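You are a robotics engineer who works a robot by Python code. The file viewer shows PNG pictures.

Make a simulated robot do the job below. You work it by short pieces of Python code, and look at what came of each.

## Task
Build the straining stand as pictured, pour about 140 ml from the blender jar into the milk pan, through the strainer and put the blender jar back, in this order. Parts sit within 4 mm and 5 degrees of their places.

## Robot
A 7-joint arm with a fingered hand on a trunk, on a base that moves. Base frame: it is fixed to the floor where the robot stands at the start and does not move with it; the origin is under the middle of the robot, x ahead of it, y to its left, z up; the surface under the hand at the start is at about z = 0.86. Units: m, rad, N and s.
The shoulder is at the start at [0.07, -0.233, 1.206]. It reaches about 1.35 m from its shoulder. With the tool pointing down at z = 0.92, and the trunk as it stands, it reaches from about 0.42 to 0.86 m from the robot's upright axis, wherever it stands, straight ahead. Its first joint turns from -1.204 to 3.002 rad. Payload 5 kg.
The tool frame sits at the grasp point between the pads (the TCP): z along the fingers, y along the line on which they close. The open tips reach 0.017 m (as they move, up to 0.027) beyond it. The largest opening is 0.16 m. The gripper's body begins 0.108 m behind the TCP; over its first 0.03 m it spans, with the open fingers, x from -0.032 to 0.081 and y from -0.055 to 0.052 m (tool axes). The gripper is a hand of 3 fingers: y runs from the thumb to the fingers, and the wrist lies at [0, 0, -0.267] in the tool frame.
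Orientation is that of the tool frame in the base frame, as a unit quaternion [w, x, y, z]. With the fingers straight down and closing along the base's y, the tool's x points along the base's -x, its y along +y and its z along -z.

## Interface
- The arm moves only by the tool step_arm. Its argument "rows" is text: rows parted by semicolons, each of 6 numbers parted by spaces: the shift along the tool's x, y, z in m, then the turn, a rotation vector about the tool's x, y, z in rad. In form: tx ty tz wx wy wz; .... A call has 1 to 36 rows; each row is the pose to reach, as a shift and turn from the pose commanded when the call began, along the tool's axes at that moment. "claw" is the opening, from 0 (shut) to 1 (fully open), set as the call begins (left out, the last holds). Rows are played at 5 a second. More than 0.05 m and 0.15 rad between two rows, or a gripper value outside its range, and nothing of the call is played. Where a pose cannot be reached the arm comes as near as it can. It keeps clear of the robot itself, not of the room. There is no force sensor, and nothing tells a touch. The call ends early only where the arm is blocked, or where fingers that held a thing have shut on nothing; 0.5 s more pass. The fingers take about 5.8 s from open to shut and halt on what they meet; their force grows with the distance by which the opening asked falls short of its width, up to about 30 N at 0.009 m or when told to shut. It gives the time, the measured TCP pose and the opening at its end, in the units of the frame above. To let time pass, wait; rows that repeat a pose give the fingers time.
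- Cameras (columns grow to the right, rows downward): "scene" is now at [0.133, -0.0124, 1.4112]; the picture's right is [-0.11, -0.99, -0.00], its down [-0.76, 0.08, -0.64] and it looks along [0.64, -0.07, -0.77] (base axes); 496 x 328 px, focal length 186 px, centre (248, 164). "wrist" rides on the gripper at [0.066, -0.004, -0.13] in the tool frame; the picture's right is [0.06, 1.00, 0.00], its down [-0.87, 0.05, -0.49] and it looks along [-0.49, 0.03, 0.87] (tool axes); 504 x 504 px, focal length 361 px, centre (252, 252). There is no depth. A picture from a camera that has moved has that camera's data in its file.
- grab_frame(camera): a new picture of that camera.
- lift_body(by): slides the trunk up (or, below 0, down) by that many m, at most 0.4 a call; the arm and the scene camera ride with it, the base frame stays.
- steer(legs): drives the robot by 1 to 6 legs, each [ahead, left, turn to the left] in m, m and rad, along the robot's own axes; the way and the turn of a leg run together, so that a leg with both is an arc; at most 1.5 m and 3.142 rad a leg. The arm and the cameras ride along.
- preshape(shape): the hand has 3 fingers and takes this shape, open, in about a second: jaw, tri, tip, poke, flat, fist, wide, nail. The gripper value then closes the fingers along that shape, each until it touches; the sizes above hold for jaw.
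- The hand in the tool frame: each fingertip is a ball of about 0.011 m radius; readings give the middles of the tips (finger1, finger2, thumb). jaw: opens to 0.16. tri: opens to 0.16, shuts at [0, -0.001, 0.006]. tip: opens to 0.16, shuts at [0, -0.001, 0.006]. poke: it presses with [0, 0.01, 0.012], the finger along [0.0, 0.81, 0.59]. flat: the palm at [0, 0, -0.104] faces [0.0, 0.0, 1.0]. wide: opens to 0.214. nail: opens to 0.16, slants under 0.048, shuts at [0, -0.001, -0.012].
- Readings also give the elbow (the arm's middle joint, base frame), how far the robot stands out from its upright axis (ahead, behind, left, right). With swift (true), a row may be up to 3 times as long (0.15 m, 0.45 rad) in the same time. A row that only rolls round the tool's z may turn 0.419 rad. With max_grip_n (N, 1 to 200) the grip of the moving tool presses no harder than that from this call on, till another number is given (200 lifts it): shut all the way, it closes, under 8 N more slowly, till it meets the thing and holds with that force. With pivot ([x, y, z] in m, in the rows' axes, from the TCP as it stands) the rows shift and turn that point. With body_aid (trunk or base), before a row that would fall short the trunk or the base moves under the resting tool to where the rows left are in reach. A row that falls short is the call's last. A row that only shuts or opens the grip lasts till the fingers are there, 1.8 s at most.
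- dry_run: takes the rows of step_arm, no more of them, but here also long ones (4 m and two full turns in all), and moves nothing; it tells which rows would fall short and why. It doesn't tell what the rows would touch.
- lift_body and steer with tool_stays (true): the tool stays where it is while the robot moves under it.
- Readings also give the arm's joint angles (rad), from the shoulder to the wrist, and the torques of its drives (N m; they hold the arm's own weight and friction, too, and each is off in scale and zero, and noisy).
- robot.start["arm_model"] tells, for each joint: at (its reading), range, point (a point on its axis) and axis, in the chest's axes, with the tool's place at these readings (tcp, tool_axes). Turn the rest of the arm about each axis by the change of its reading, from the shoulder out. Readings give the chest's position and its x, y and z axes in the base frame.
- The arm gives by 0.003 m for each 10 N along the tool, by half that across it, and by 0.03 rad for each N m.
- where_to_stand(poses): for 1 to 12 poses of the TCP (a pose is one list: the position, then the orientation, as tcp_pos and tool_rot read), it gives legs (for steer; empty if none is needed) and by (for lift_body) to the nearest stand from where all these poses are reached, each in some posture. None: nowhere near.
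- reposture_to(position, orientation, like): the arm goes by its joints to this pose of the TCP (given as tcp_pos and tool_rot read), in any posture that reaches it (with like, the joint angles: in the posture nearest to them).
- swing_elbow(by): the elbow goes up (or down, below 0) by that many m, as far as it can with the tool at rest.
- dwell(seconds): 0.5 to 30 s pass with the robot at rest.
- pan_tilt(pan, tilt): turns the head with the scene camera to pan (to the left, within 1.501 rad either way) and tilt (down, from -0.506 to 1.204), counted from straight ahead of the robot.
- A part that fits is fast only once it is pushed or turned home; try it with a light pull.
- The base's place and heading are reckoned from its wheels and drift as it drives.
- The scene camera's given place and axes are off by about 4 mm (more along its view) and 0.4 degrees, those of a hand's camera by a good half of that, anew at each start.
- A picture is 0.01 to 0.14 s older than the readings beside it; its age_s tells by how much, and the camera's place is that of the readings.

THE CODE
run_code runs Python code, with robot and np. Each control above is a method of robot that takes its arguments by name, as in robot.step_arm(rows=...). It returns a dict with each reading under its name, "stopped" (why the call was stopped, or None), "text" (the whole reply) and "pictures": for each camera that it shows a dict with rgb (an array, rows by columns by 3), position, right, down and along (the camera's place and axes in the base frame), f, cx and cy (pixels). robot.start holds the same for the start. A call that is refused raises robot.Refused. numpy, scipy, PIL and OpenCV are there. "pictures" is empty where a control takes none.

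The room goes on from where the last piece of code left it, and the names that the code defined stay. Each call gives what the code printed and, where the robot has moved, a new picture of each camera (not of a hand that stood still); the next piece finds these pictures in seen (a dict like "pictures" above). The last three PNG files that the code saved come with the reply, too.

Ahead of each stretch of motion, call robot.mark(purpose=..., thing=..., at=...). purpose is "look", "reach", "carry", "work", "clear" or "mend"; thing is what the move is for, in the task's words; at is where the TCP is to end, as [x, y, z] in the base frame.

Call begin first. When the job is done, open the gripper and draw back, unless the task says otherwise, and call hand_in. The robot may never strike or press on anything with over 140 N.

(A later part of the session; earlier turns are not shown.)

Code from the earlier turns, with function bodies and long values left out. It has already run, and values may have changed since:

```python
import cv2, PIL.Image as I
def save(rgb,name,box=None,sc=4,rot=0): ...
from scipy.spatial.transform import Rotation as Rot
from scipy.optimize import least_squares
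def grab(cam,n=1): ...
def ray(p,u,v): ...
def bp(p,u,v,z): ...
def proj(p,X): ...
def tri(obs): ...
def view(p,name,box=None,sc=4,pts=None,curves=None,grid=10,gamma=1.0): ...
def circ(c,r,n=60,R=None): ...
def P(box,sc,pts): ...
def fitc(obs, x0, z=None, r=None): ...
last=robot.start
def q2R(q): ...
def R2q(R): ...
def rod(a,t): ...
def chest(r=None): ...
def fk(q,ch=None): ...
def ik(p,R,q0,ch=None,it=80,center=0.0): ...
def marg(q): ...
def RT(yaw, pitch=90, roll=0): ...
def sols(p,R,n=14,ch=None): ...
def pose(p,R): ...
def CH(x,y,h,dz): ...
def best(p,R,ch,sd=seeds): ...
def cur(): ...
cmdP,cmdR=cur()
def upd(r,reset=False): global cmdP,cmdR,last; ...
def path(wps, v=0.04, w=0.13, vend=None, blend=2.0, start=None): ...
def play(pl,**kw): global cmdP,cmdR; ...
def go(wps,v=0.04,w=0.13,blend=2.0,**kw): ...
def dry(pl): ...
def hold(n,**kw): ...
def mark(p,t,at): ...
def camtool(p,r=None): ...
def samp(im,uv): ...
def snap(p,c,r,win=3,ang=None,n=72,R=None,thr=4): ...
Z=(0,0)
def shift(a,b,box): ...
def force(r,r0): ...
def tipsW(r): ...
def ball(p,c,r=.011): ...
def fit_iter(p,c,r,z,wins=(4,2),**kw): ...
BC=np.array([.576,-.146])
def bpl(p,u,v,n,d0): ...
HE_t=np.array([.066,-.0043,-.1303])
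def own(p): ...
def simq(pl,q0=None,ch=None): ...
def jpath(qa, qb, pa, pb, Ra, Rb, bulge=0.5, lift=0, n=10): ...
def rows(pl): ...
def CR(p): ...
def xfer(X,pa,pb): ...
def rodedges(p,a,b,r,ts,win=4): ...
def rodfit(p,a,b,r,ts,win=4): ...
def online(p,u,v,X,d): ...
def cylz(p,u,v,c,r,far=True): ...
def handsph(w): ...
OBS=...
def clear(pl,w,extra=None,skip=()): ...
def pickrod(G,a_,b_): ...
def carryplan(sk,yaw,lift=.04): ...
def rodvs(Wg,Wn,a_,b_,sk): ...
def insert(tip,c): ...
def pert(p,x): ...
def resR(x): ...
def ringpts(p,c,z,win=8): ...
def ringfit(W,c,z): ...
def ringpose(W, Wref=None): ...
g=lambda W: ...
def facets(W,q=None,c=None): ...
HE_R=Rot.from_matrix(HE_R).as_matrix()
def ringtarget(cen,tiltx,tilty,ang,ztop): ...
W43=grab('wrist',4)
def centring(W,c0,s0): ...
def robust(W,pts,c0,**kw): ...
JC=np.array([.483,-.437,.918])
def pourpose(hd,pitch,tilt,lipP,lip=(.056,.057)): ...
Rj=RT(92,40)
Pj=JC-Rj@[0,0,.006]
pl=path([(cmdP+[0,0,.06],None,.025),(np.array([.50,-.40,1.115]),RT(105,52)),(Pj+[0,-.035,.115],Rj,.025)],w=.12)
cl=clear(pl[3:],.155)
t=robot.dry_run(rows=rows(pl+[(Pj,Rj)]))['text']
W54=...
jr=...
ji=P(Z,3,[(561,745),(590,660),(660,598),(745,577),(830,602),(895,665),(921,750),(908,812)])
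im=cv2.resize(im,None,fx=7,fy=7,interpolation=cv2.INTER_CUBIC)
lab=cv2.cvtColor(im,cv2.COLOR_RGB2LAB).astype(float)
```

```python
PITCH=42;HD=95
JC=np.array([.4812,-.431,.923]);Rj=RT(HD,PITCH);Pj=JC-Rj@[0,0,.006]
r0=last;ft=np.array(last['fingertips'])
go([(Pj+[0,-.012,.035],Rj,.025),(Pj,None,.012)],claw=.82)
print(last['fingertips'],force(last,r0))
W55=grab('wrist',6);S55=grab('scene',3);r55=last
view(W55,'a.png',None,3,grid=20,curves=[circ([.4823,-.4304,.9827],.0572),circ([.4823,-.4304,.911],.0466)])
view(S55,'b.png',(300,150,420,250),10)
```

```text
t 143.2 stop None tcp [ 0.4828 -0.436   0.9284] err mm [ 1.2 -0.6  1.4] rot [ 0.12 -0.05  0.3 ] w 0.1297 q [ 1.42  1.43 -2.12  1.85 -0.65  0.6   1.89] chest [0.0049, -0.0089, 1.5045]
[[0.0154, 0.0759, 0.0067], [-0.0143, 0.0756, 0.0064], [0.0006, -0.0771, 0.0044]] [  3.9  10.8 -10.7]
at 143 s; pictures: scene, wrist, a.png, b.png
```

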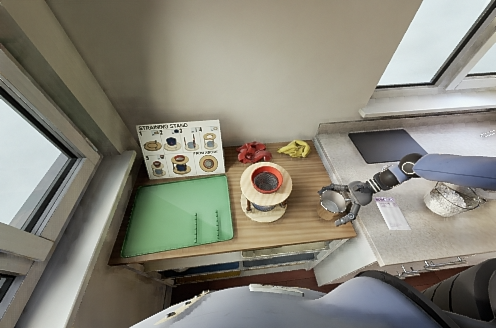

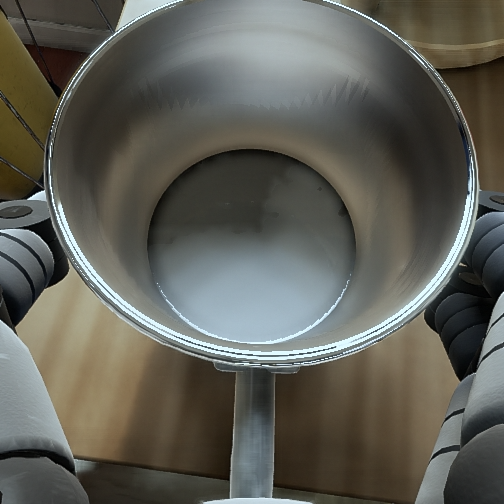

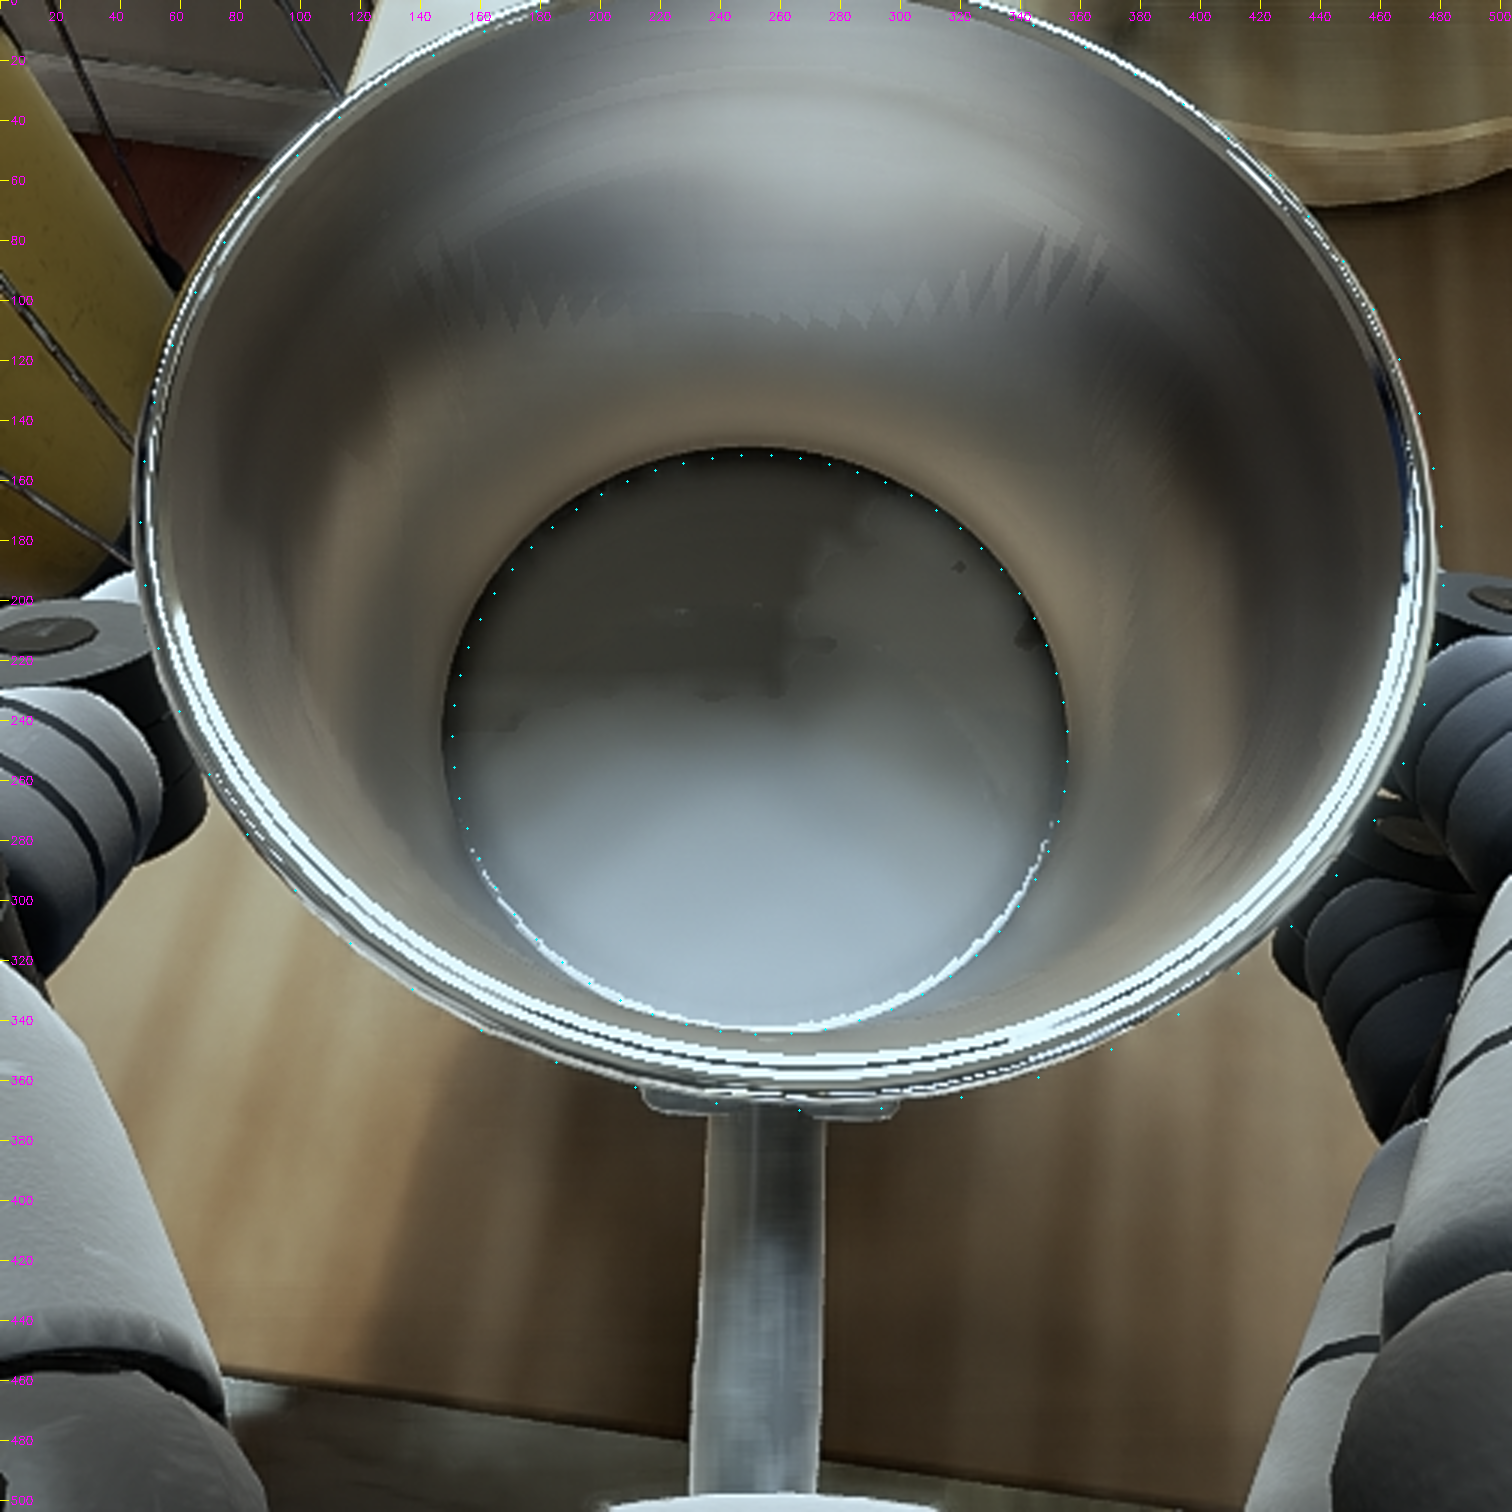

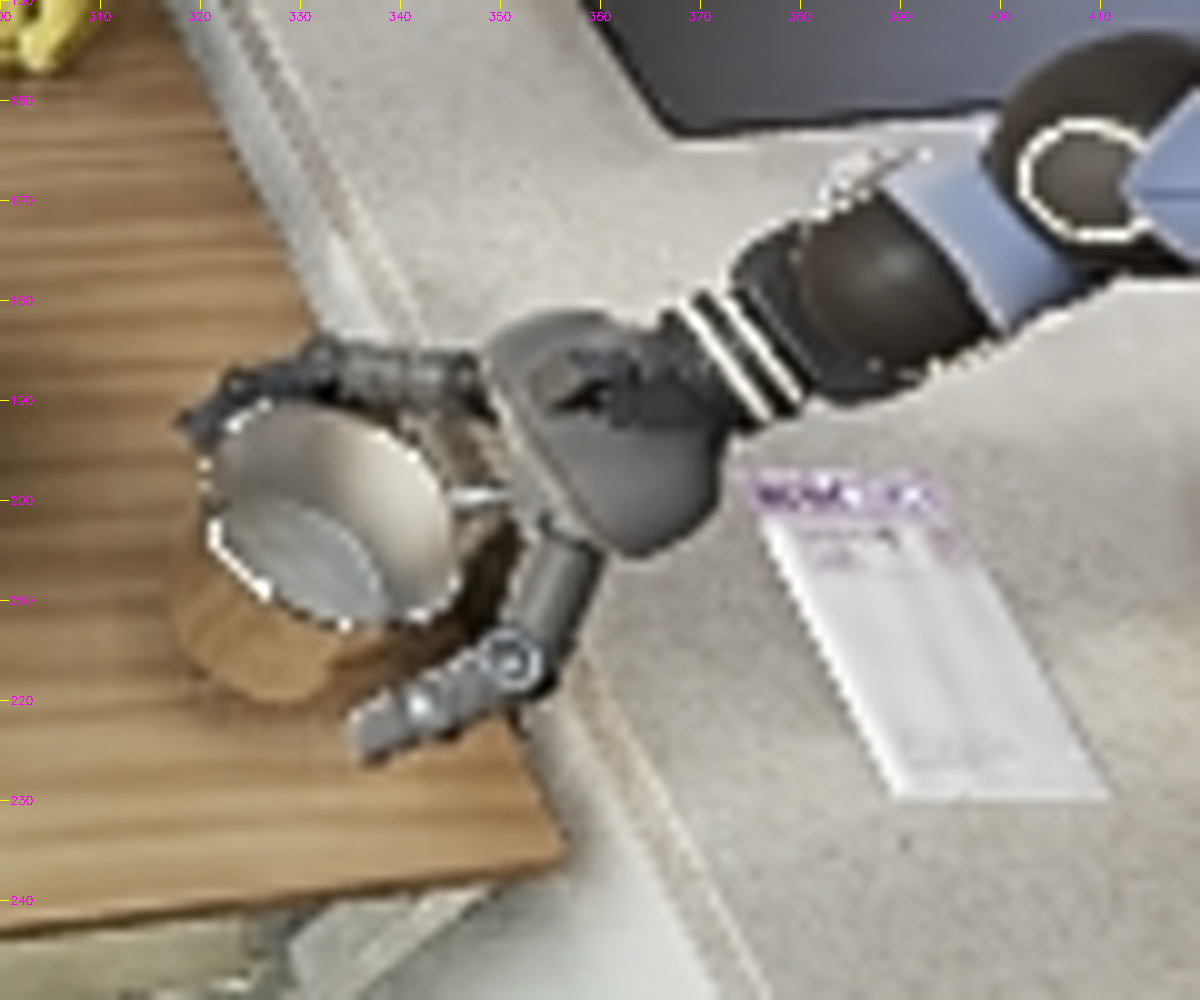

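```python
jr55=P(Z,3,[(131,520),(175,300),(320,110),(470,15),(1040,8),(1220,125),(1370,310),(1438,550),(1390,770),(1240,960),(1020,1075),(600,1078),(400,985),(230,820)])
s54=fit_iter(W54,[.4823,-.4304],.0466,.911,wins=(3,2),ang=[(-15,200)],n=144)
s55=fit_iter(W55,[.4815,-.4295],.0474,.911,wins=(4,2),ang=[(-10,200)],n=144)
print(s54[:2],s55[:2])
print('rim',fitc([(W54,jr),(W55,jr55)],[.48,-.43,.98,.057]),'surf',fitc([(W54,s54[2]),(W55,s55[2])],[.48,-.43,.91,.047]))
ri55=P(Z,3,[(160,520),(200,315),(340,125),(500,24),(1030,22),(1200,132),(1345,310),(1401,540),(1360,740),(1210,925),(1020,1018),(800,1052),(600,1027),(420,945),(260,795)])
def resJ(x):
    cx,cy,zr,ro,ri,zs,rs=x[:7];o=[];a=pert(W54,x[7:13]);b=pert(W55,x[13:19])
    for q,pts,z,r in ((a,jr,zr,ro),(b,jr55,zr,ro),(b,ri55,zr,ri),(a,s54[2][::5],zs,rs),(b,s55[2][::5],zs,rs)):
        for u,v in pts:
            X=bp(q,u,v,z);o.append((np.hypot(X[0]-cx,X[1]-cy)-r)*361/np.linalg.norm(X-q['position'])/.6)
    e=x[7:].reshape(-1,6);return np.r_[o,(e[:,:3]/.001).ravel(),(e[:,3:]/.003).ravel()]
s=least_squares(resJ,np.r_[.482,-.43,.983,.057,.054,.911,.047,np.zeros(12)],x_scale=.001)
print(s.x[:7],np.sqrt(np.mean(s.fun**2)),np.sqrt(np.diag(np.linalg.inv(s.jac.T@s.jac)))[:7],s.x[7:]*1000)
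JAR=s.x[:7].copy();W55c=pert(W55,s.x[13:19])
ZR,RI,ZS,RS=JAR[2],JAR[4],JAR[5],JAR[6];ZF=.869
slope=(RI-RS)/(ZR-ZS);print('slope',slope,'floor r',RI-slope*(ZR-ZF))
def vol(tilt,drop=0,zf=None):
    # jar frame: origin rim centre, x to the lip; level is `drop` below the lip
    H=ZR-(ZF if zf is None else zf);z=-(np.arange(600)+.5)/600*H;r=RI+slope*z;t=np.radians(max(tilt,1e-3))
    x0=RI+(z*np.cos(t)+drop)/np.sin(t);c=np.clip(x0/r,-1,1)
    return float((r*r*(np.arccos(c)-c*np.sqrt(1-c*c))).mean()*H*1e6)
for zf in (.869,.875,.885):
    V0=vol(0,ZR-ZS,zf);print(zf,round(V0),[(t,round(V0-vol(t,0,zf))) for t in range(50,78,2)])
print('outer bottom',fitc([(W43,P(Z,3,[(3,378),(70,400),(130,445),(168,505),(181,570),(172,628)])),(W54,P(Z,3,[(603,863),(640,900),(690,925),(830,910),(870,878)]))],[.49,-.43,.87,.045]))
```

```text
(array([ 0.4821, -0.4303,  0.911 ,  0.0472]), np.float64(0.19320726203126096)) (array([ 0.4815, -0.4298,  0.911 ,  0.0475]), np.float64(0.19030533298501887))
rim (array([ 0.4815, -0.4307,  0.9844,  0.0567]), np.float64(1.294716874756388)) surf (array([ 0.4817, -0.432 ,  0.9162,  0.046 ]), np.float64(0.40290909756167526))
[ 0.4817 -0.4314  0.9837  0.0568  0.0537  0.9102  0.0475] 1.3060342114249348 [0.0008 0.0013 0.0018 0.0007 0.0007 0.0027 0.0006] [-0.7057  0.4306  0.1649 -4.3794 -1.1822  0.6594  0.7056 -0.4307 -0.1649
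 -7.286   2.8225 -0.3662]
slope 0.08451867589593488 floor r 0.04405344530190292
0.869 271 [(50, -91), (52, -60), (54, -29), (56, 0), (58, 28), (60, 56), (62, 82), (64, 106), (66, 130), (68, 151), (70, 172), (72, 191), (74, 208), (76, 224)]
0.875 234 [(50, -91), (52, -62), (54, -34), (56, -7), (58, 19), (60, 43), (62, 66), (64, 88), (66, 109), (68, 129), (70, 147), (72, 164), (74, 179), (76, 193)]
0.885 171 [(50, -96), (52, -71), (54, -47), (56, -25), (58, -3), (60, 17), (62, 36), (64, 54), (66, 71), (68, 86), (70, 101), (72, 115), (74, 127), (76, 138)]
outer bottom (array([ 0.482 , -0.4299,  0.8844,  0.0467]), np.float64(0.9460316891447133))
at 143 s; pictures: none, as the robot has not moved
```

```python
r0=last
hold(1,claw=.45,max_grip_n=200);print(last['fingertips'],force(last,r0))
W56=grab('wrist',6);r56=last
I.fromarray(cv2.resize(np.stack([g(W55),g(W56),g(W56)],-1),None,fx=2,fy=2,interpolation=cv2.INTER_CUBIC)).save('a.png')
Pj0,Rj0=cmdP.copy(),cmdR.copy()
# jar frame (origin rim centre, x to the lip, z up) in the tool frame
Jw=rod([0,0,1],np.radians(HD));rimT=HE_t+HE_R@np.linalg.solve(CR(W55),JAR[:3]-W55c['position']);JT=Rj0.T@Jw;print(rimT,Rj0@rimT)
def jarpose(hd,tilt,lip):
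    Rw=rod([0,0,1],np.radians(hd))@rod([0,1,0],np.radians(tilt));R=Rw@JT.T
    return np.array(lip)-Rw@[.0555,0,0]-R@rimT,R
JP=np.concatenate([circ([0,0,z],r,36) for z,r in [(0,.0575),(-.004,.0575)]+[(z,.056+.085*z) for z in np.linspace(-.01,-.119,23)]])
SC=np.array([.5765,-.146])
def jclear(pl):
    o=[]
    for p,R in pl:
        X=p+(rimT+JP@JT.T)@R.T;rr=np.linalg.norm(X[:,:2]-SC,axis=1)
        o.append(min(np.hypot(np.maximum(rr-r,0),np.maximum(X[:,2]-z,0)).min() for r,z in ((.069,1.071),(.119,1.044))))
    return np.array(o)
HP=148;hv=np.array([np.cos(np.radians(HP)),np.sin(np.radians(HP)),0])
def pourat(t,back=.02):
    for z in np.arange(1.09,1.2,.0005):
        ps=jarpose(HP,t,np.r_[SC,z]-back*hv)
        if jclear([ps])[0]>.013: return ps
pl=path([(Pj0+[0,0,.015],None,.008),(Pj0+[0,0,.06],None,.025),(*jarpose(HP-8,6,np.r_[SC,1.165]-.135*hv+[-.01,-.015,0]),.03),pourat(35,.04),pourat(48)],w=.075,blend=3)
o=simq(pl+[pourat(t) for t in (55,62,68,74)]);print(o[-1][0].round(2),max(e for q,e in o),min(marg(q) for q,e in o));print(jclear(pl).round(3))
OBS.pop('jar');clear(pl+[pourat(t) for t in (55,62,68,74)],.1)
dry(pl[1::2]+[pourat(t) for t in (48,55,62,68,74)]);print(len(pl))
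```

```text
t 144.7 stop None tcp [ 0.4833 -0.436   0.9279] err mm [ 1.7 -0.6  0.9] rot [0.23 0.06 0.26] w 0.0894 q [ 1.42  1.43 -2.12  1.85 -0.65  0.6   1.9 ] chest [0.0053, -0.0088, 1.5045]
[[0.0159, 0.0555, 0.0062], [-0.015, 0.0528, 0.006], [0.0001, -0.0596, 0.0053]] [ 1.3  1.6 -1.7]
[ 0.0443  0.0004 -0.0334] [-0.0001  0.0049  0.0553]
[ 1.96  0.49 -2.16  2.28 -1.35 -0.34  2.29] 5.4209841099219904e-05 0.11703385629042717
[0.124 0.124 0.124 0.123 0.118 0.106 0.09  0.074 0.058 0.045 0.035 0.028
 0.024 0.024 0.028 0.031 0.032 0.028 0.022 0.017 0.013 0.011 0.011 0.012
 0.013 0.013 0.013 0.013]
{'table': (0.036, 0, 12), 'stand': (0.06, 11, 0), 'strainer': (0.052, 31, 0)}
19 every row is in reach
fingertips at the last pose, as now bent (base frame): [[0.671, -0.141, 1.126], [0.693, -0.157, 1.14], [0.622, -0.245, 1.134]]
28
at 145 s; pictures: scene, wrist, a.png
```

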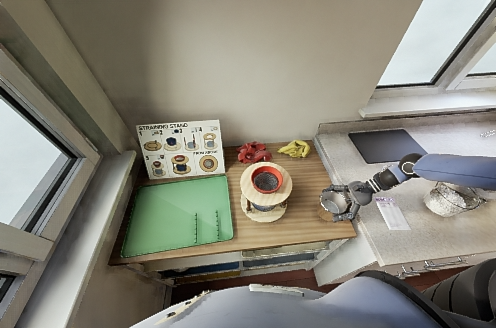

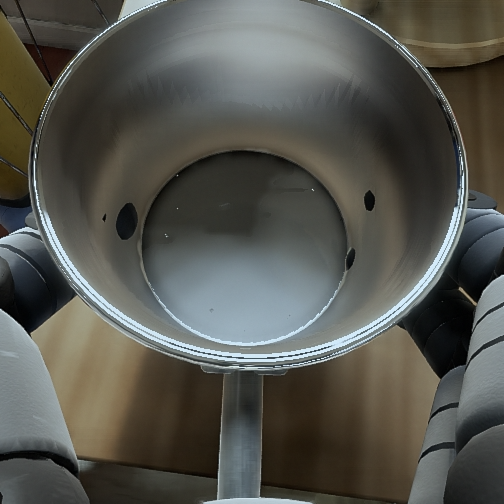

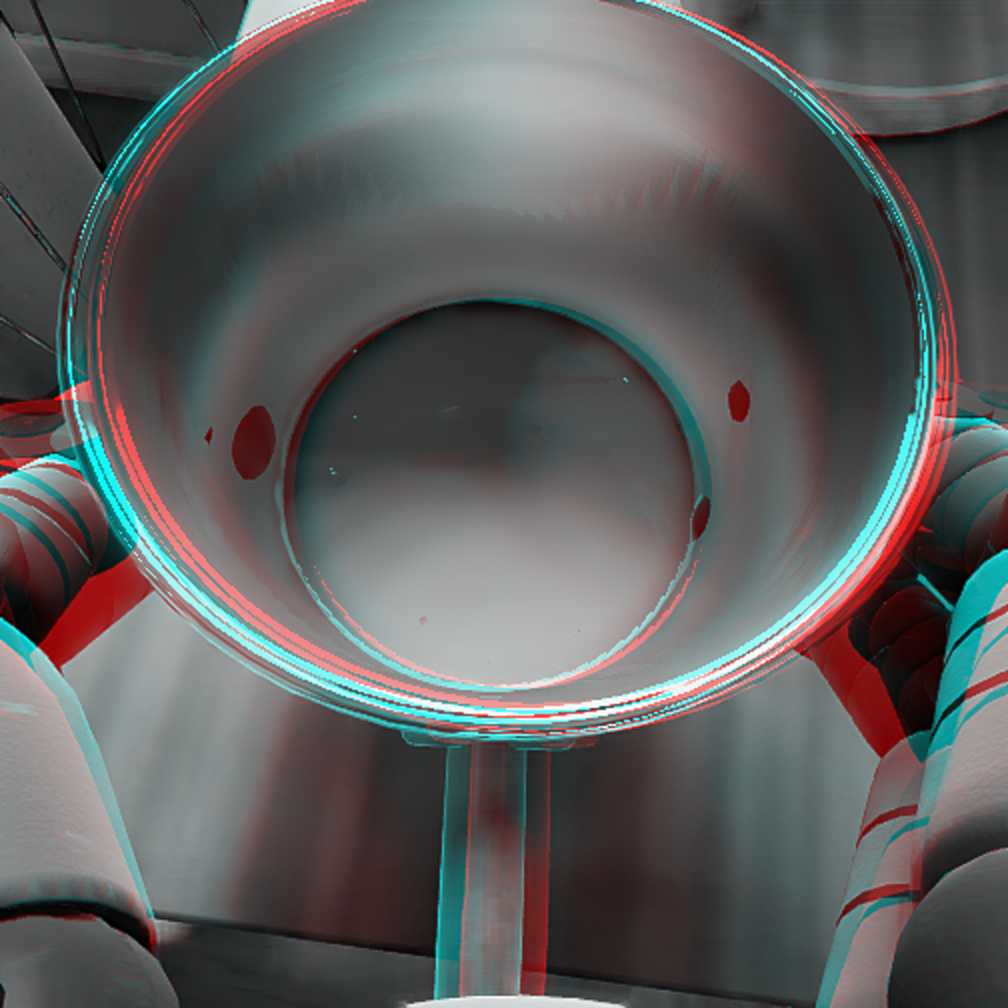

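```python
rimT=rimT+[0,-.003,0]
mark('carry','blender jar',pourat(48)[0])
r0=last
go([(Pj0+[0,0,.02],None,.008)],blend=2);print(last['fingertips'],force(last,r0))
W57=grab('wrist',6)
I.fromarray(cv2.resize(np.stack([g(W56),g(W57),g(W57)],-1),None,fx=2,fy=2,interpolation=cv2.INTER_CUBIC)).save('a.png')
```

```text
t 146.2 stop None tcp [ 0.4818 -0.4364  0.9491] err mm [ 0.2 -1.   2.1] rot [ 0.2  -0.05  0.12] w 0.0896 q [ 1.44  1.45 -2.1   1.88 -0.69  0.6   1.9 ] chest [0.0052, -0.0092, 1.5045]
[[0.0159, 0.0555, 0.0062], [-0.015, 0.0528, 0.006], [0.0001, -0.0596, 0.0053]] [-2.  -1.9 -4. ]
at 146 s; pictures: scene, wrist, a.png
```

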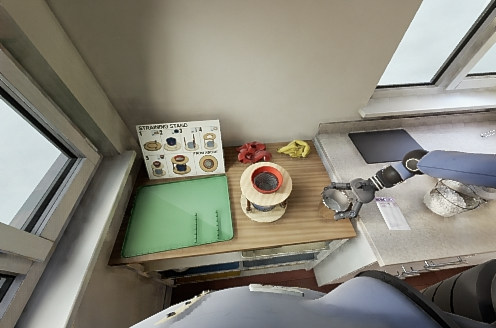

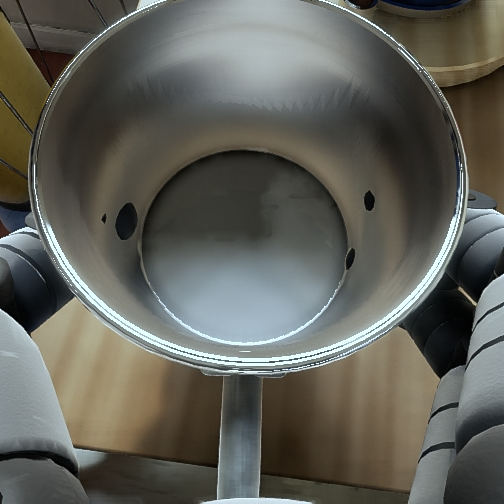

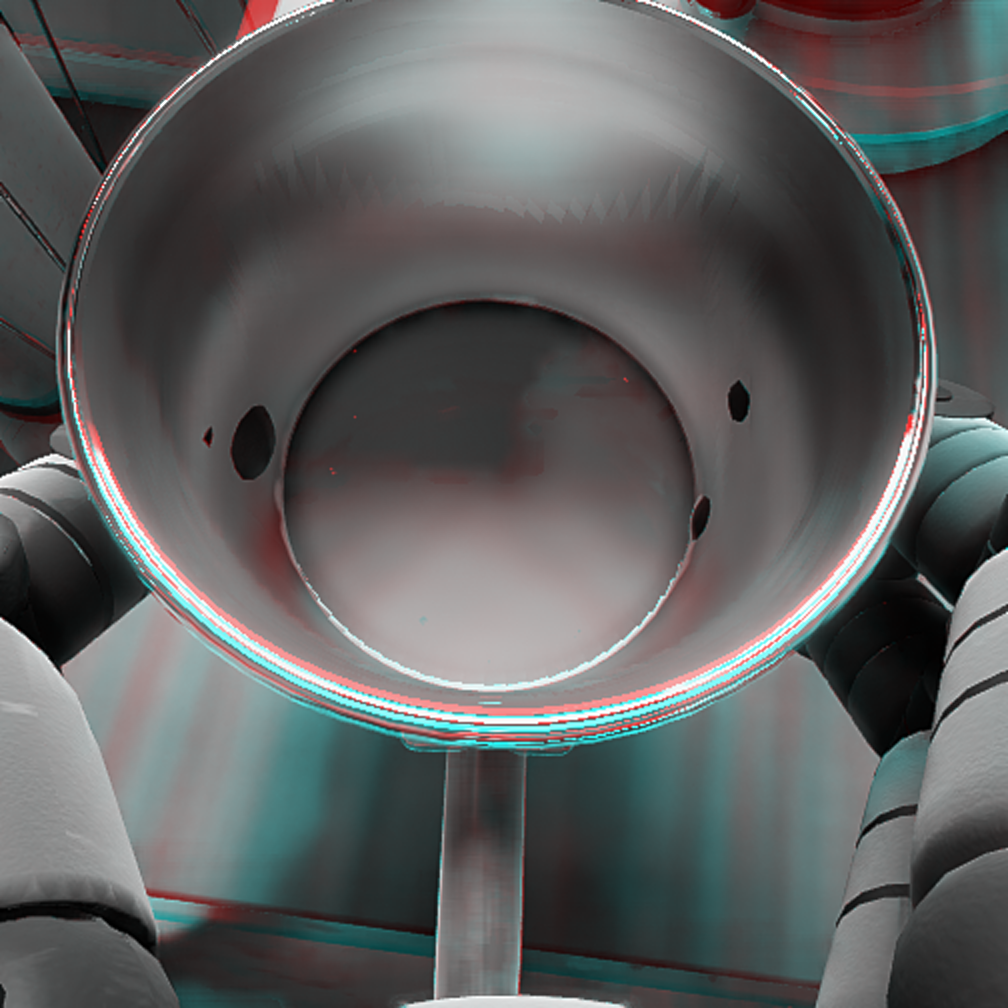

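```python
pl=path([(Pj0+[0,0,.06],None,.025),(*jarpose(HP-8,6,np.r_[SC,1.165]-.135*hv+[-.01,-.015,0]),.03),pourat(35,.04),pourat(46)],w=.07,blend=3.5)
print(len(pl),jclear(pl).min())
play(pl);print(last['fingertips'])
W58=grab('wrist',4);S58=grab('scene',3);r58=last
def jarframe(W):
    Rt_=Rot.from_matrix(CR(W)).as_matrix()@HE_R.T;return W['position']+Rt_@(rimT-HE_t),Rt_@JT
def jarcurves(W,V=None,fr=None,zf=ZF):
    o,Rw=fr or jarframe(W);H=ZR-zf
    cv=[o+circ([0,0,0],JAR[3],90)@Rw.T,o+circ([0,0,-H],RI-slope*H,60)@Rw.T]
    tilt=np.degrees(np.arccos(Rw[2,2]))
    if V:
        from scipy.optimize import brentq
        d=brentq(lambda d:vol(tilt,d,zf)-V,-.03,.12);zl=o[2]-RI*np.sin(np.radians(tilt))-d;print('tilt',tilt,'below lip',d)
        a=o+circ([0,0,0],RI,120)@Rw.T;b=o+circ([0,0,-H],RI-slope*H,120)@Rw.T;u=(zl-a[:,2])/(b[:,2]-a[:,2]);k=(u>=0)&(u<=1)
        cv.append((a+(b-a)*u[:,None])[k])
    return cv
view(W58,'a.png',None,3,grid=20,curves=jarcurves(W58,271),gamma=.8)
view(S58,'b.png',(220,110,340,230),9)
```

```text
27 0.010602428266330153
t 151.9 stop None tcp [ 0.6651 -0.1965  1.1393] err mm [1.  1.1 1.3] rot [ 0.11 -0.13  0.31] w 0.0895 q [ 1.93  0.69 -2.07  2.06 -1.2   0.14  1.88] chest [0.0069, -0.0065, 1.5058]
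[[0.0159, 0.0555, 0.0062], [-0.015, 0.0528, 0.006], [0.0001, -0.0596, 0.0053]]
tilt 46.04345117668127 below lip 0.0139437438382138
at 154 s; pictures: scene, wrist, a.png, b.png
```

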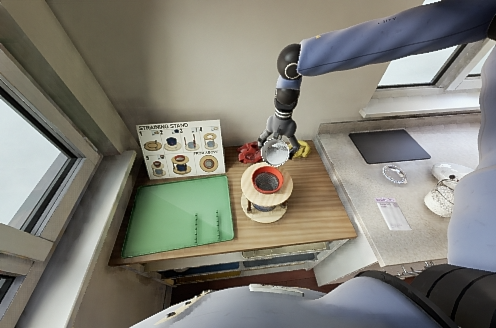

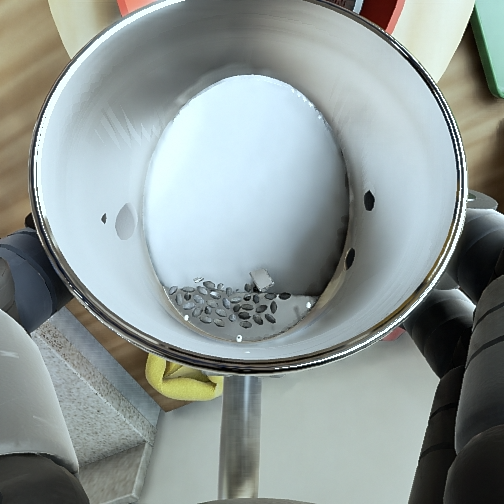

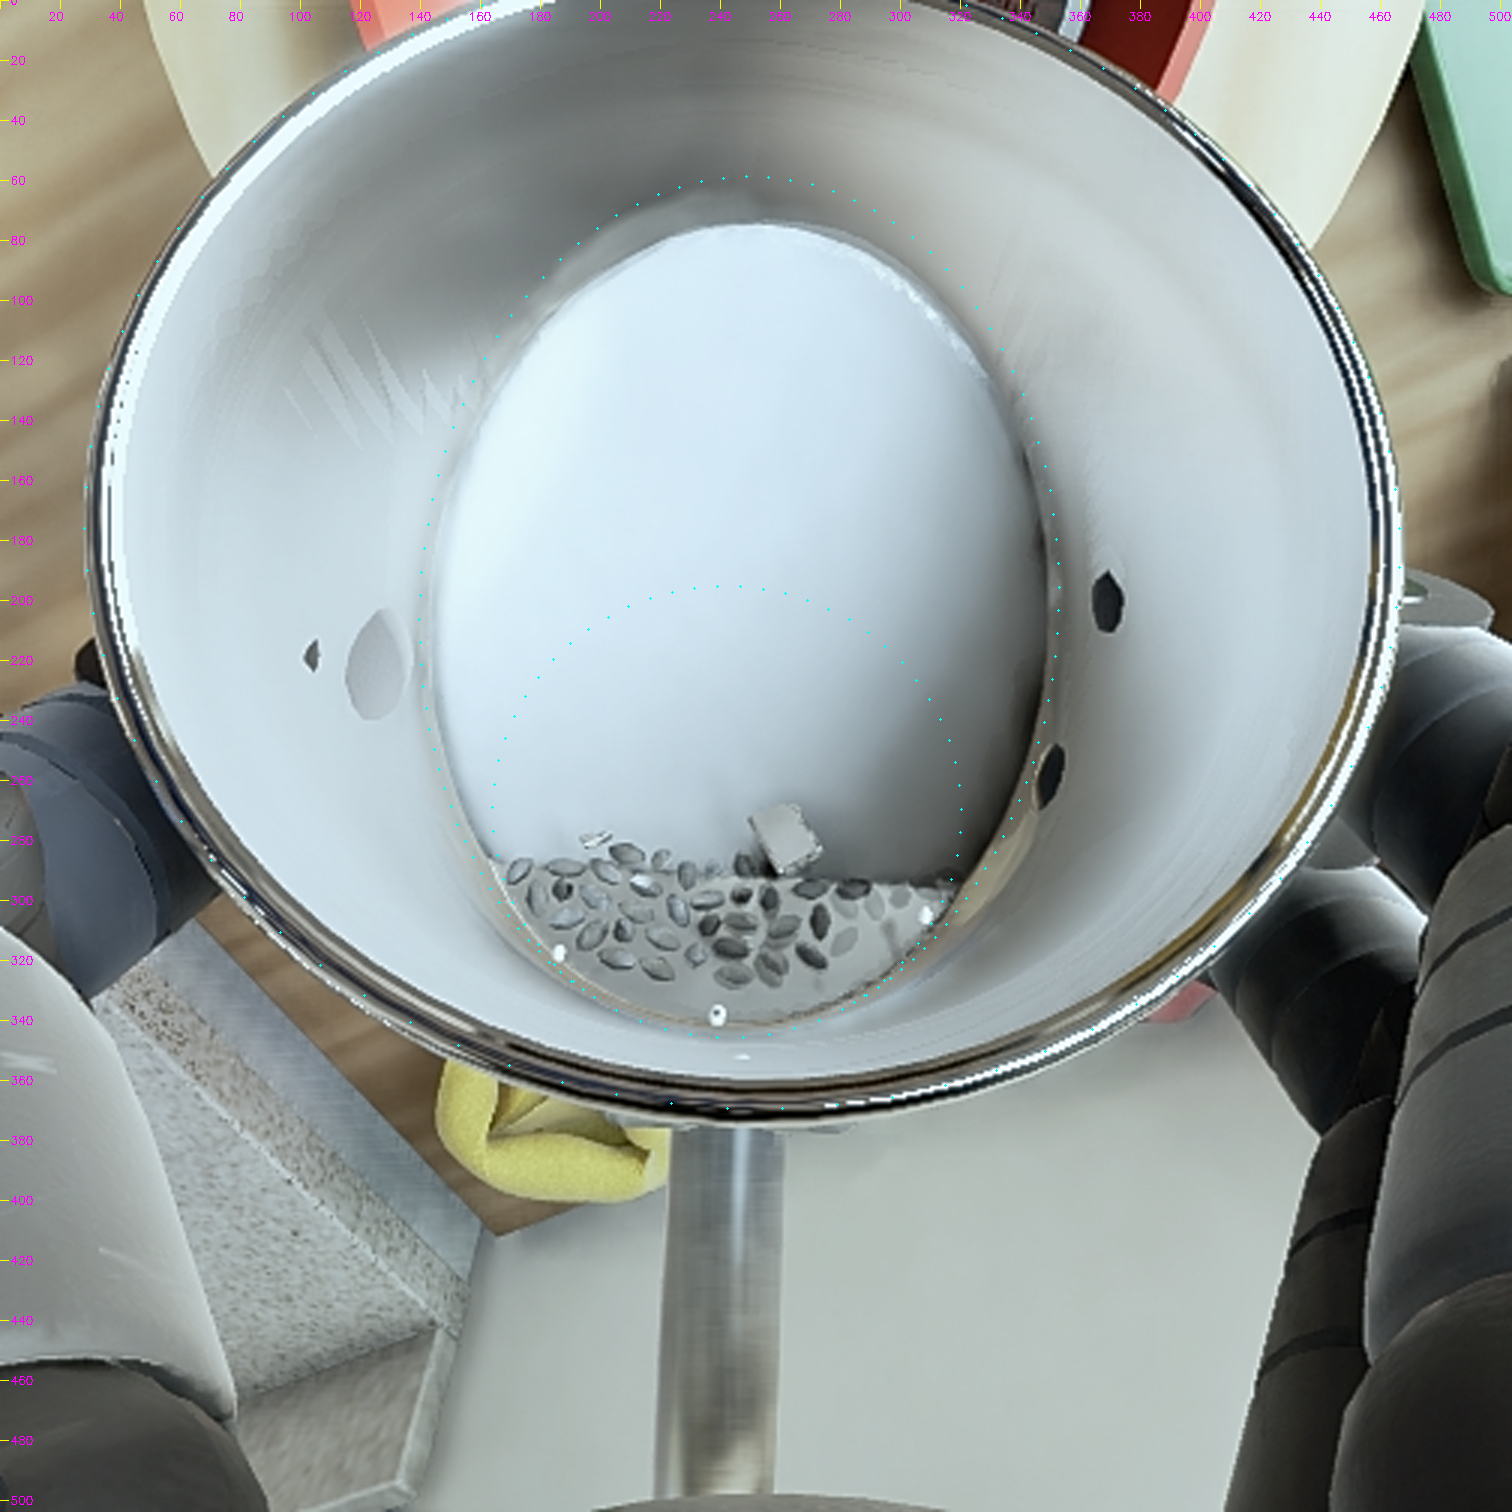

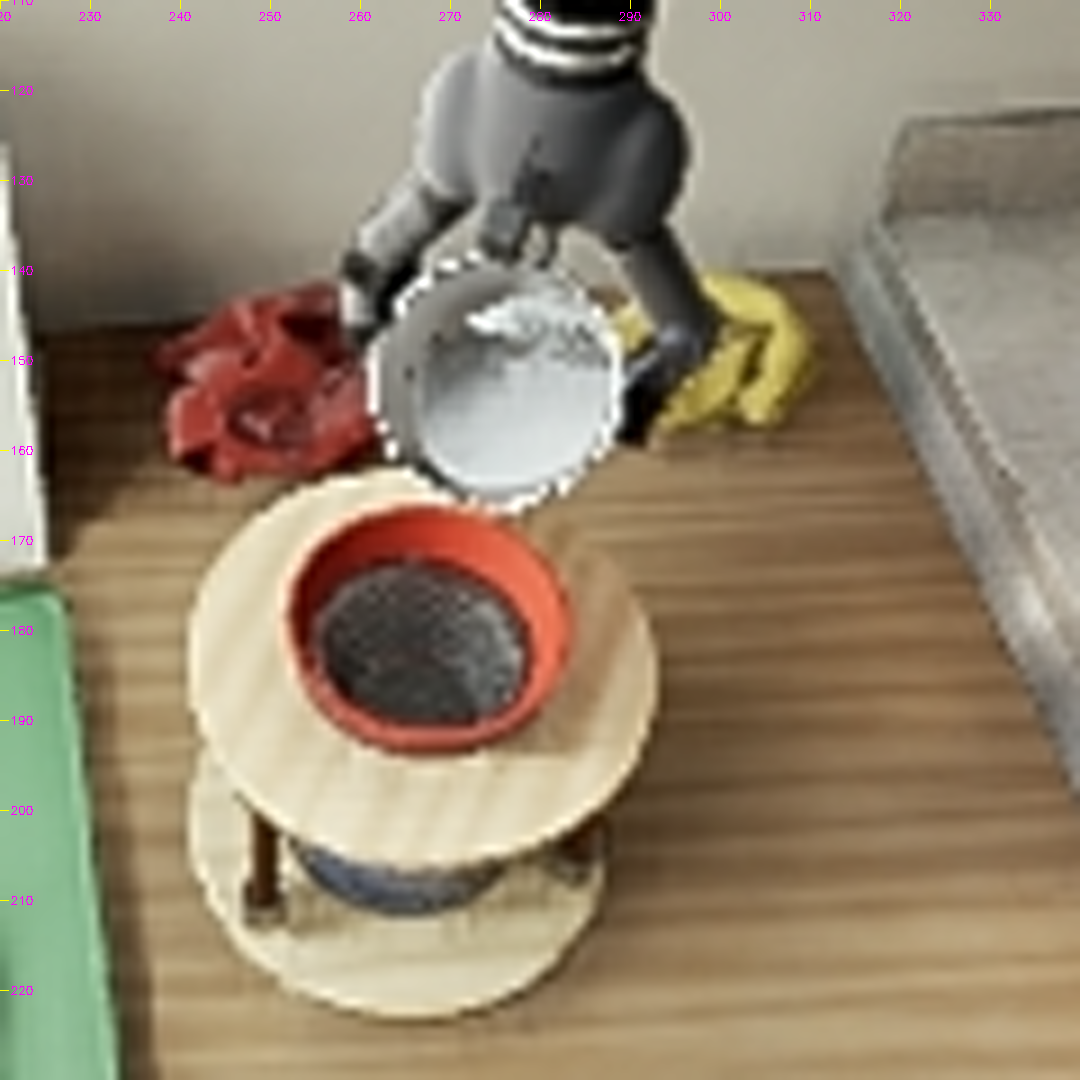

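```python
from scipy.optimize import brentq
W58=grab('wrist',4)
jr58=P(Z,3,[(85,520),(130,305),(280,110),(430,15),(1010,12),(1185,122),(1335,305),(1406,560),(1360,775),(1205,975),(985,1092),(770,1127),(560,1098),(360,1003),(185,835)])
ls58=P(Z,3,[(762,222),(660,243),(560,313),(480,430),(440,545),(435,650),(450,760),(480,845),(860,250),(950,328),(1015,445),(1047,580),(1042,700),(1010,800),(975,862)])
wl58=P(Z,3,[(500,858),(580,862),(800,876),(880,880),(945,885)])
fe58=P(Z,3,[(505,900),(545,955),(620,1003),(700,1023),(780,1020),(860,990),(920,943),(948,902)])
view(W58,'a.png',(130,50,370,360),5,grid=10)
def volg(tilt,drop,ri,sl,H):
    z=-(np.arange(400)+.5)/400*H;r=ri+sl*z;t=max(tilt,1e-5)
    c=np.clip((ri+(z*np.cos(t)+drop)/np.sin(t))/r,-1,1)
    return float((r*r*(np.arccos(c)-c*np.sqrt(1-c*c))).mean()*H*1e6)
def volu(d,ri,sl,H):
    a,b=ri-sl*d,ri-sl*H;return np.pi*(H-d)*(a*a+a*b+b*b)/3*1e6
def curvedist(p,X,pts):
    q=proj(p,X);o=[]
    for uv in pts:
        j=np.linalg.norm(q-uv,axis=1).argmin();t=q[(j+1)%len(q)]-q[j-1];t/=np.linalg.norm(t);e=uv-q[j];o.append(e[0]*t[1]-e[1]*t[0])
    return np.array(o)
def tilted(o,Rw,d,ri,sl,H):
    tilt=np.arccos(Rw[2,2]);zl=o[2]-ri*np.sin(tilt)-d
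    a=o+circ([0,0,0],ri,360)@Rw.T;b=o+circ([0,0,-H],ri-sl*H,360)@Rw.T;u=(zl-a[:,2])/(b[:,2]-a[:,2])
    n=Rw[:,2];e=np.cross([0,0,1],n);e/=np.linalg.norm(e);f=np.cross(e,n);c=o-H*n;c=c+f*(zl-c[2])/f[2]
    return a+(b-a)*u[:,None],b,c+np.linspace(-.08,.08,60)[:,None]*e,volg(tilt,d,ri,sl,H),tilt
o58,R58=jarframe(W58)
def resA(x,show=False,link=True):
    cx,cy,zr,ro,ri,sl,H,d0,d1=x[:9];a=pert(W54,x[9:15]);b=pert(W55,x[15:21])
    c=lambda z,r:circ([cx,cy,z],r,360)
    o=o58+x[21:24];Rw=Rot.from_rotvec(x[24:27]).as_matrix()@R58
    L,Fl,WL,V1,tilt=tilted(o,Rw,d1,ri,sl,H);V0=volu(d0,ri,sl,H)
    parts=[curvedist(a,c(zr,ro),jr),curvedist(b,c(zr,ro),jr55)/2,curvedist(b,c(zr,ri),ri55)/2,curvedist(a,c(zr-d0,ri-sl*d0),s54[2][::6]),curvedist(b,c(zr-d0,ri-sl*d0),s55[2][::6]+P(Z,3,[(560,965),(760,1034),(950,983)])),
      curvedist(W58,o+circ([0,0,0],ro,360)@Rw.T,jr58)/2,curvedist(W58,L,ls58),curvedist(W58,Fl,fe58)/1.5,curvedist(W58,WL,wl58)]
    e=x[9:21].reshape(-1,6)
    if show: print('V0',round(V0,1),'V1',round(V1,1),'tilt',np.degrees(tilt).round(2),[np.sqrt(np.mean(p**2)).round(2) for p in parts]);return [L,Fl,WL,o+circ([0,0,0],ro,120)@Rw.T]
    return np.r_[np.concatenate(parts)/.7,(e[:,:3]/.001).ravel(),(e[:,3:]/.003).ravel(),x[21:24]/.002,x[24:27]/.012,(V0-V1)/(3 if link else 1000)]
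for link in (False,True):
    s=least_squares(resA,np.r_[.482,-.431,.984,.057,.054,.1,.114,.073,.018,np.zeros(18)],x_scale=.001,kwargs={'link':link},diff_step=None)
    print(s.x[:9],s.x[9:]*1000);cv=resA(s.x,True)
XA=s.x.copy()
view(W58,'b.png',None,3,grid=20,curves=[c[::3] for c in cv],gamma=1.3)
```

```text
[ 0.4816 -0.4307  0.9838  0.0569  0.0539  0.0913  0.0993  0.0724  0.0194] [-0.6018  0.3392  0.2845 -1.1849 -0.2634  0.5795  0.6018 -0.3392 -0.2845
 -1.778   3.063  -0.3199  0.8741  0.1849  0.8363  9.5532 24.4382 -4.6528]
V0 178.7 V1 152.6 tilt 44.56 [np.float64(0.46), np.float64(0.69), np.float64(0.71), np.float64(0.26), np.float64(0.62), np.float64(0.43), np.float64(0.8), np.float64(0.45), np.float64(0.24)]
[ 0.4816 -0.4319  0.985   0.0563  0.0532  0.087   0.0977  0.0726  0.0195] [-0.5905  0.5564 -0.2001 -3.2439 -0.2945  0.5512  0.5905 -0.5564  0.2001
 -5.2228  2.9077 -0.3453  1.023   0.0707  1.6905 12.9332 30.6581 -4.2812]
V0 165.4 V1 149.7 tilt 44.16 [np.float64(0.5), np.float64(0.74), np.float64(0.64), np.float64(0.33), np.float64(0.69), np.float64(0.55), np.float64(0.86), np.float64(0.45), np.float64(0.25)]
at 158 s; pictures: a.png, b.png
```

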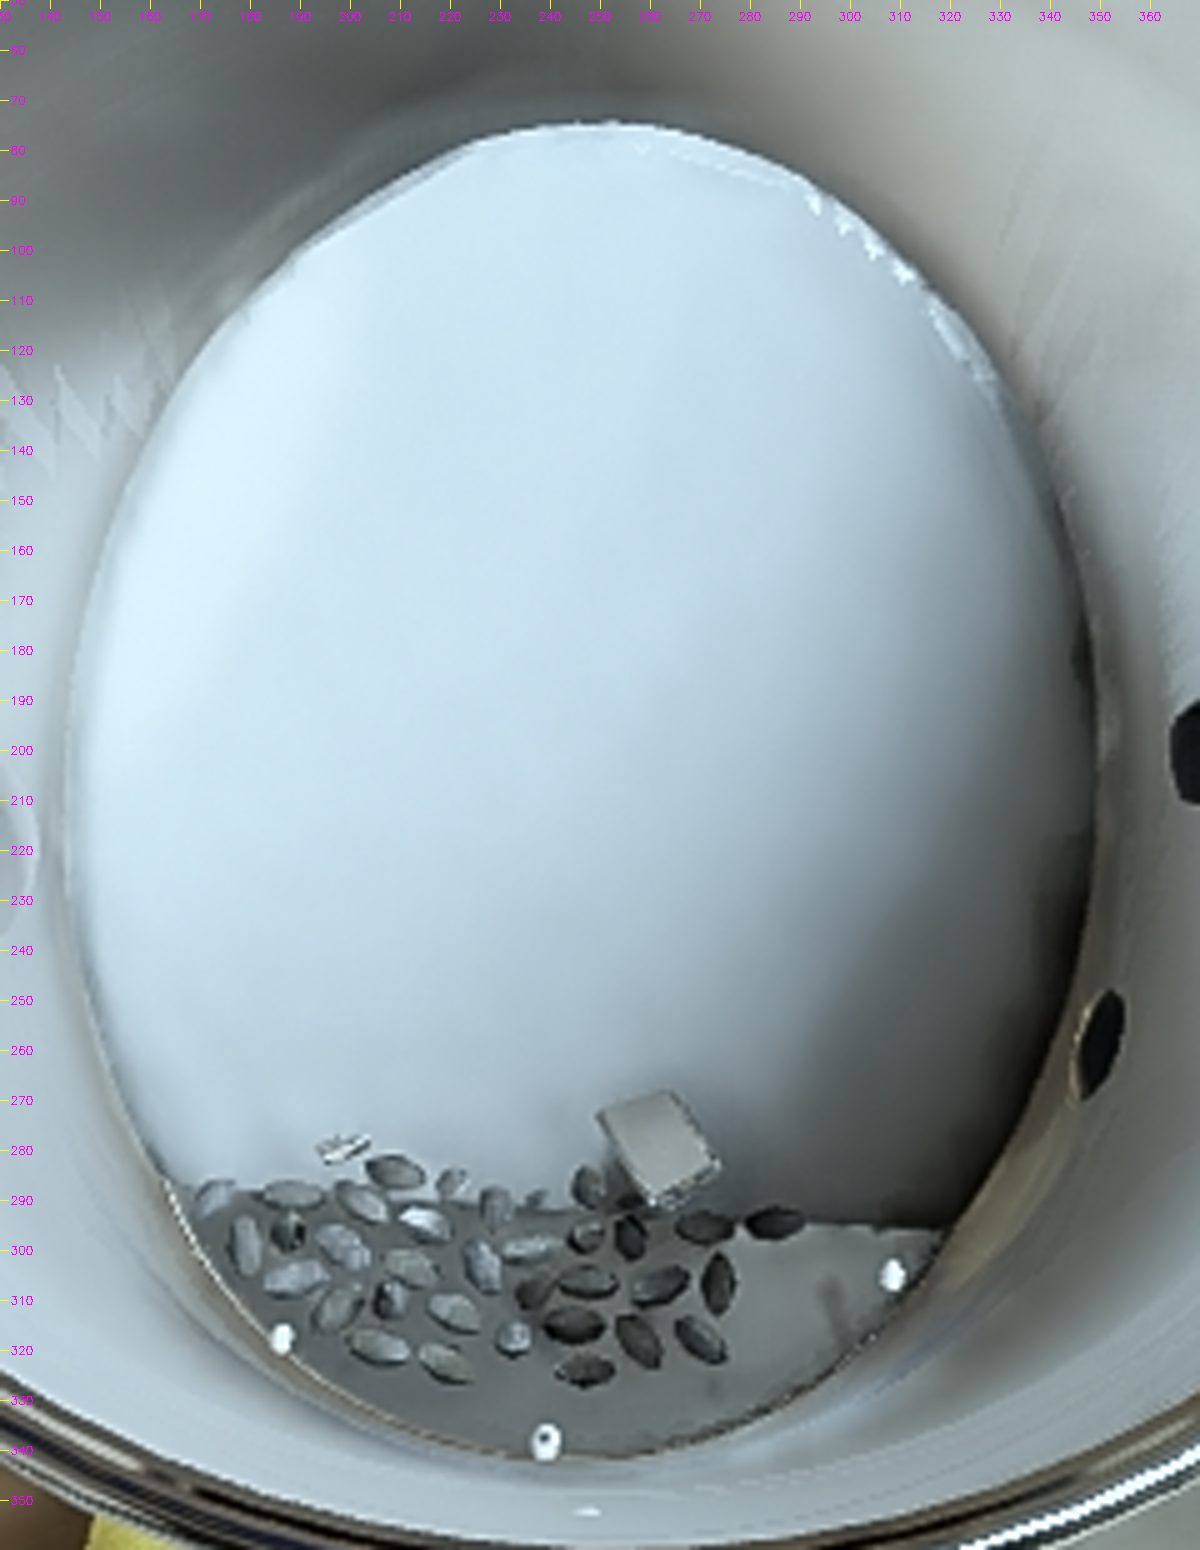

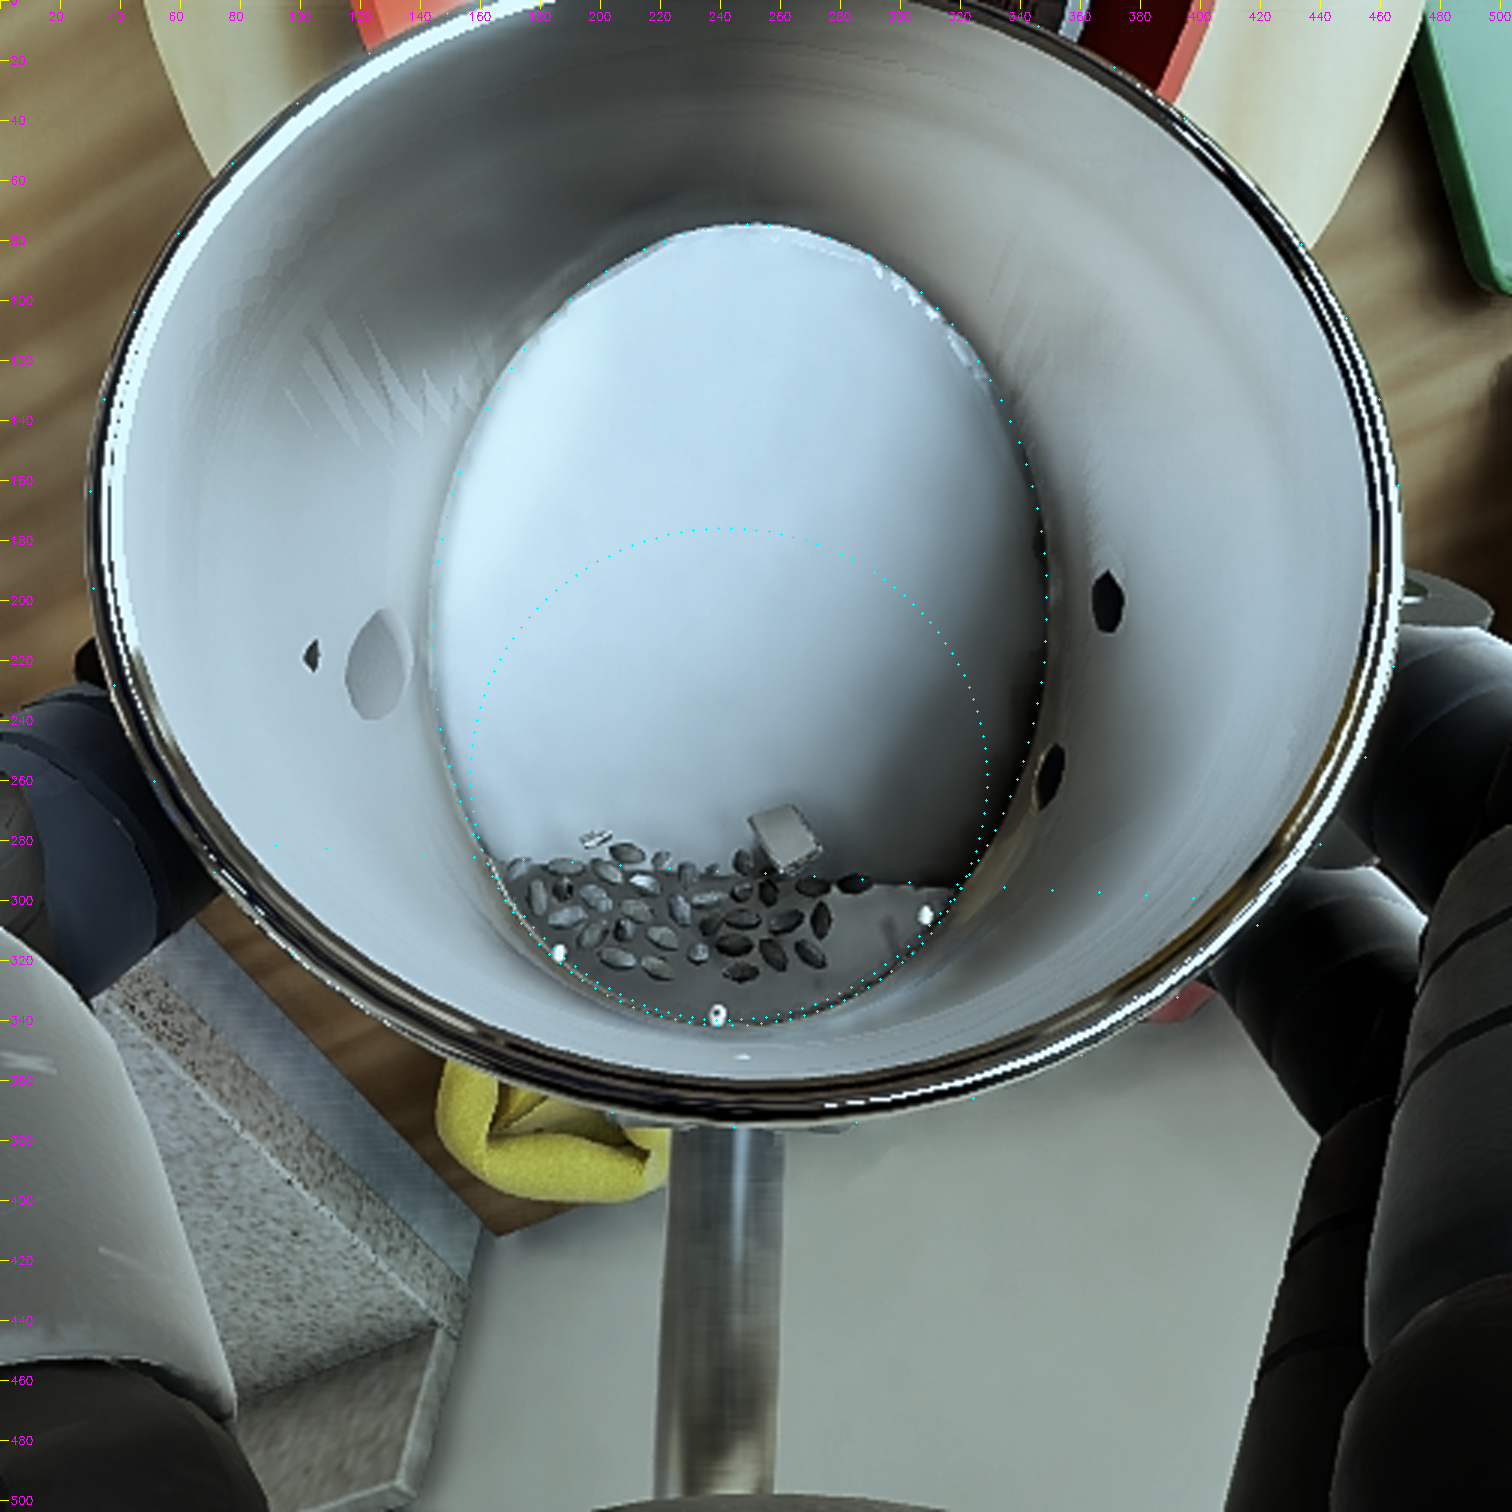

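```python
view(W57,'a.png',(130,135,365,360),6,grid=10,gamma=.7)
view(W55,'b.png',(135,135,370,360),6,grid=10,gamma=.7)
I.fromarray(cv2.resize(np.stack([g(W57),g(W58),g(W58)],-1),None,fx=3,fy=3,interpolation=cv2.INTER_CUBIC)[:1250]).save('c.png')
```

```text
at 158 s; pictures: a.png, b.png, c.png
```

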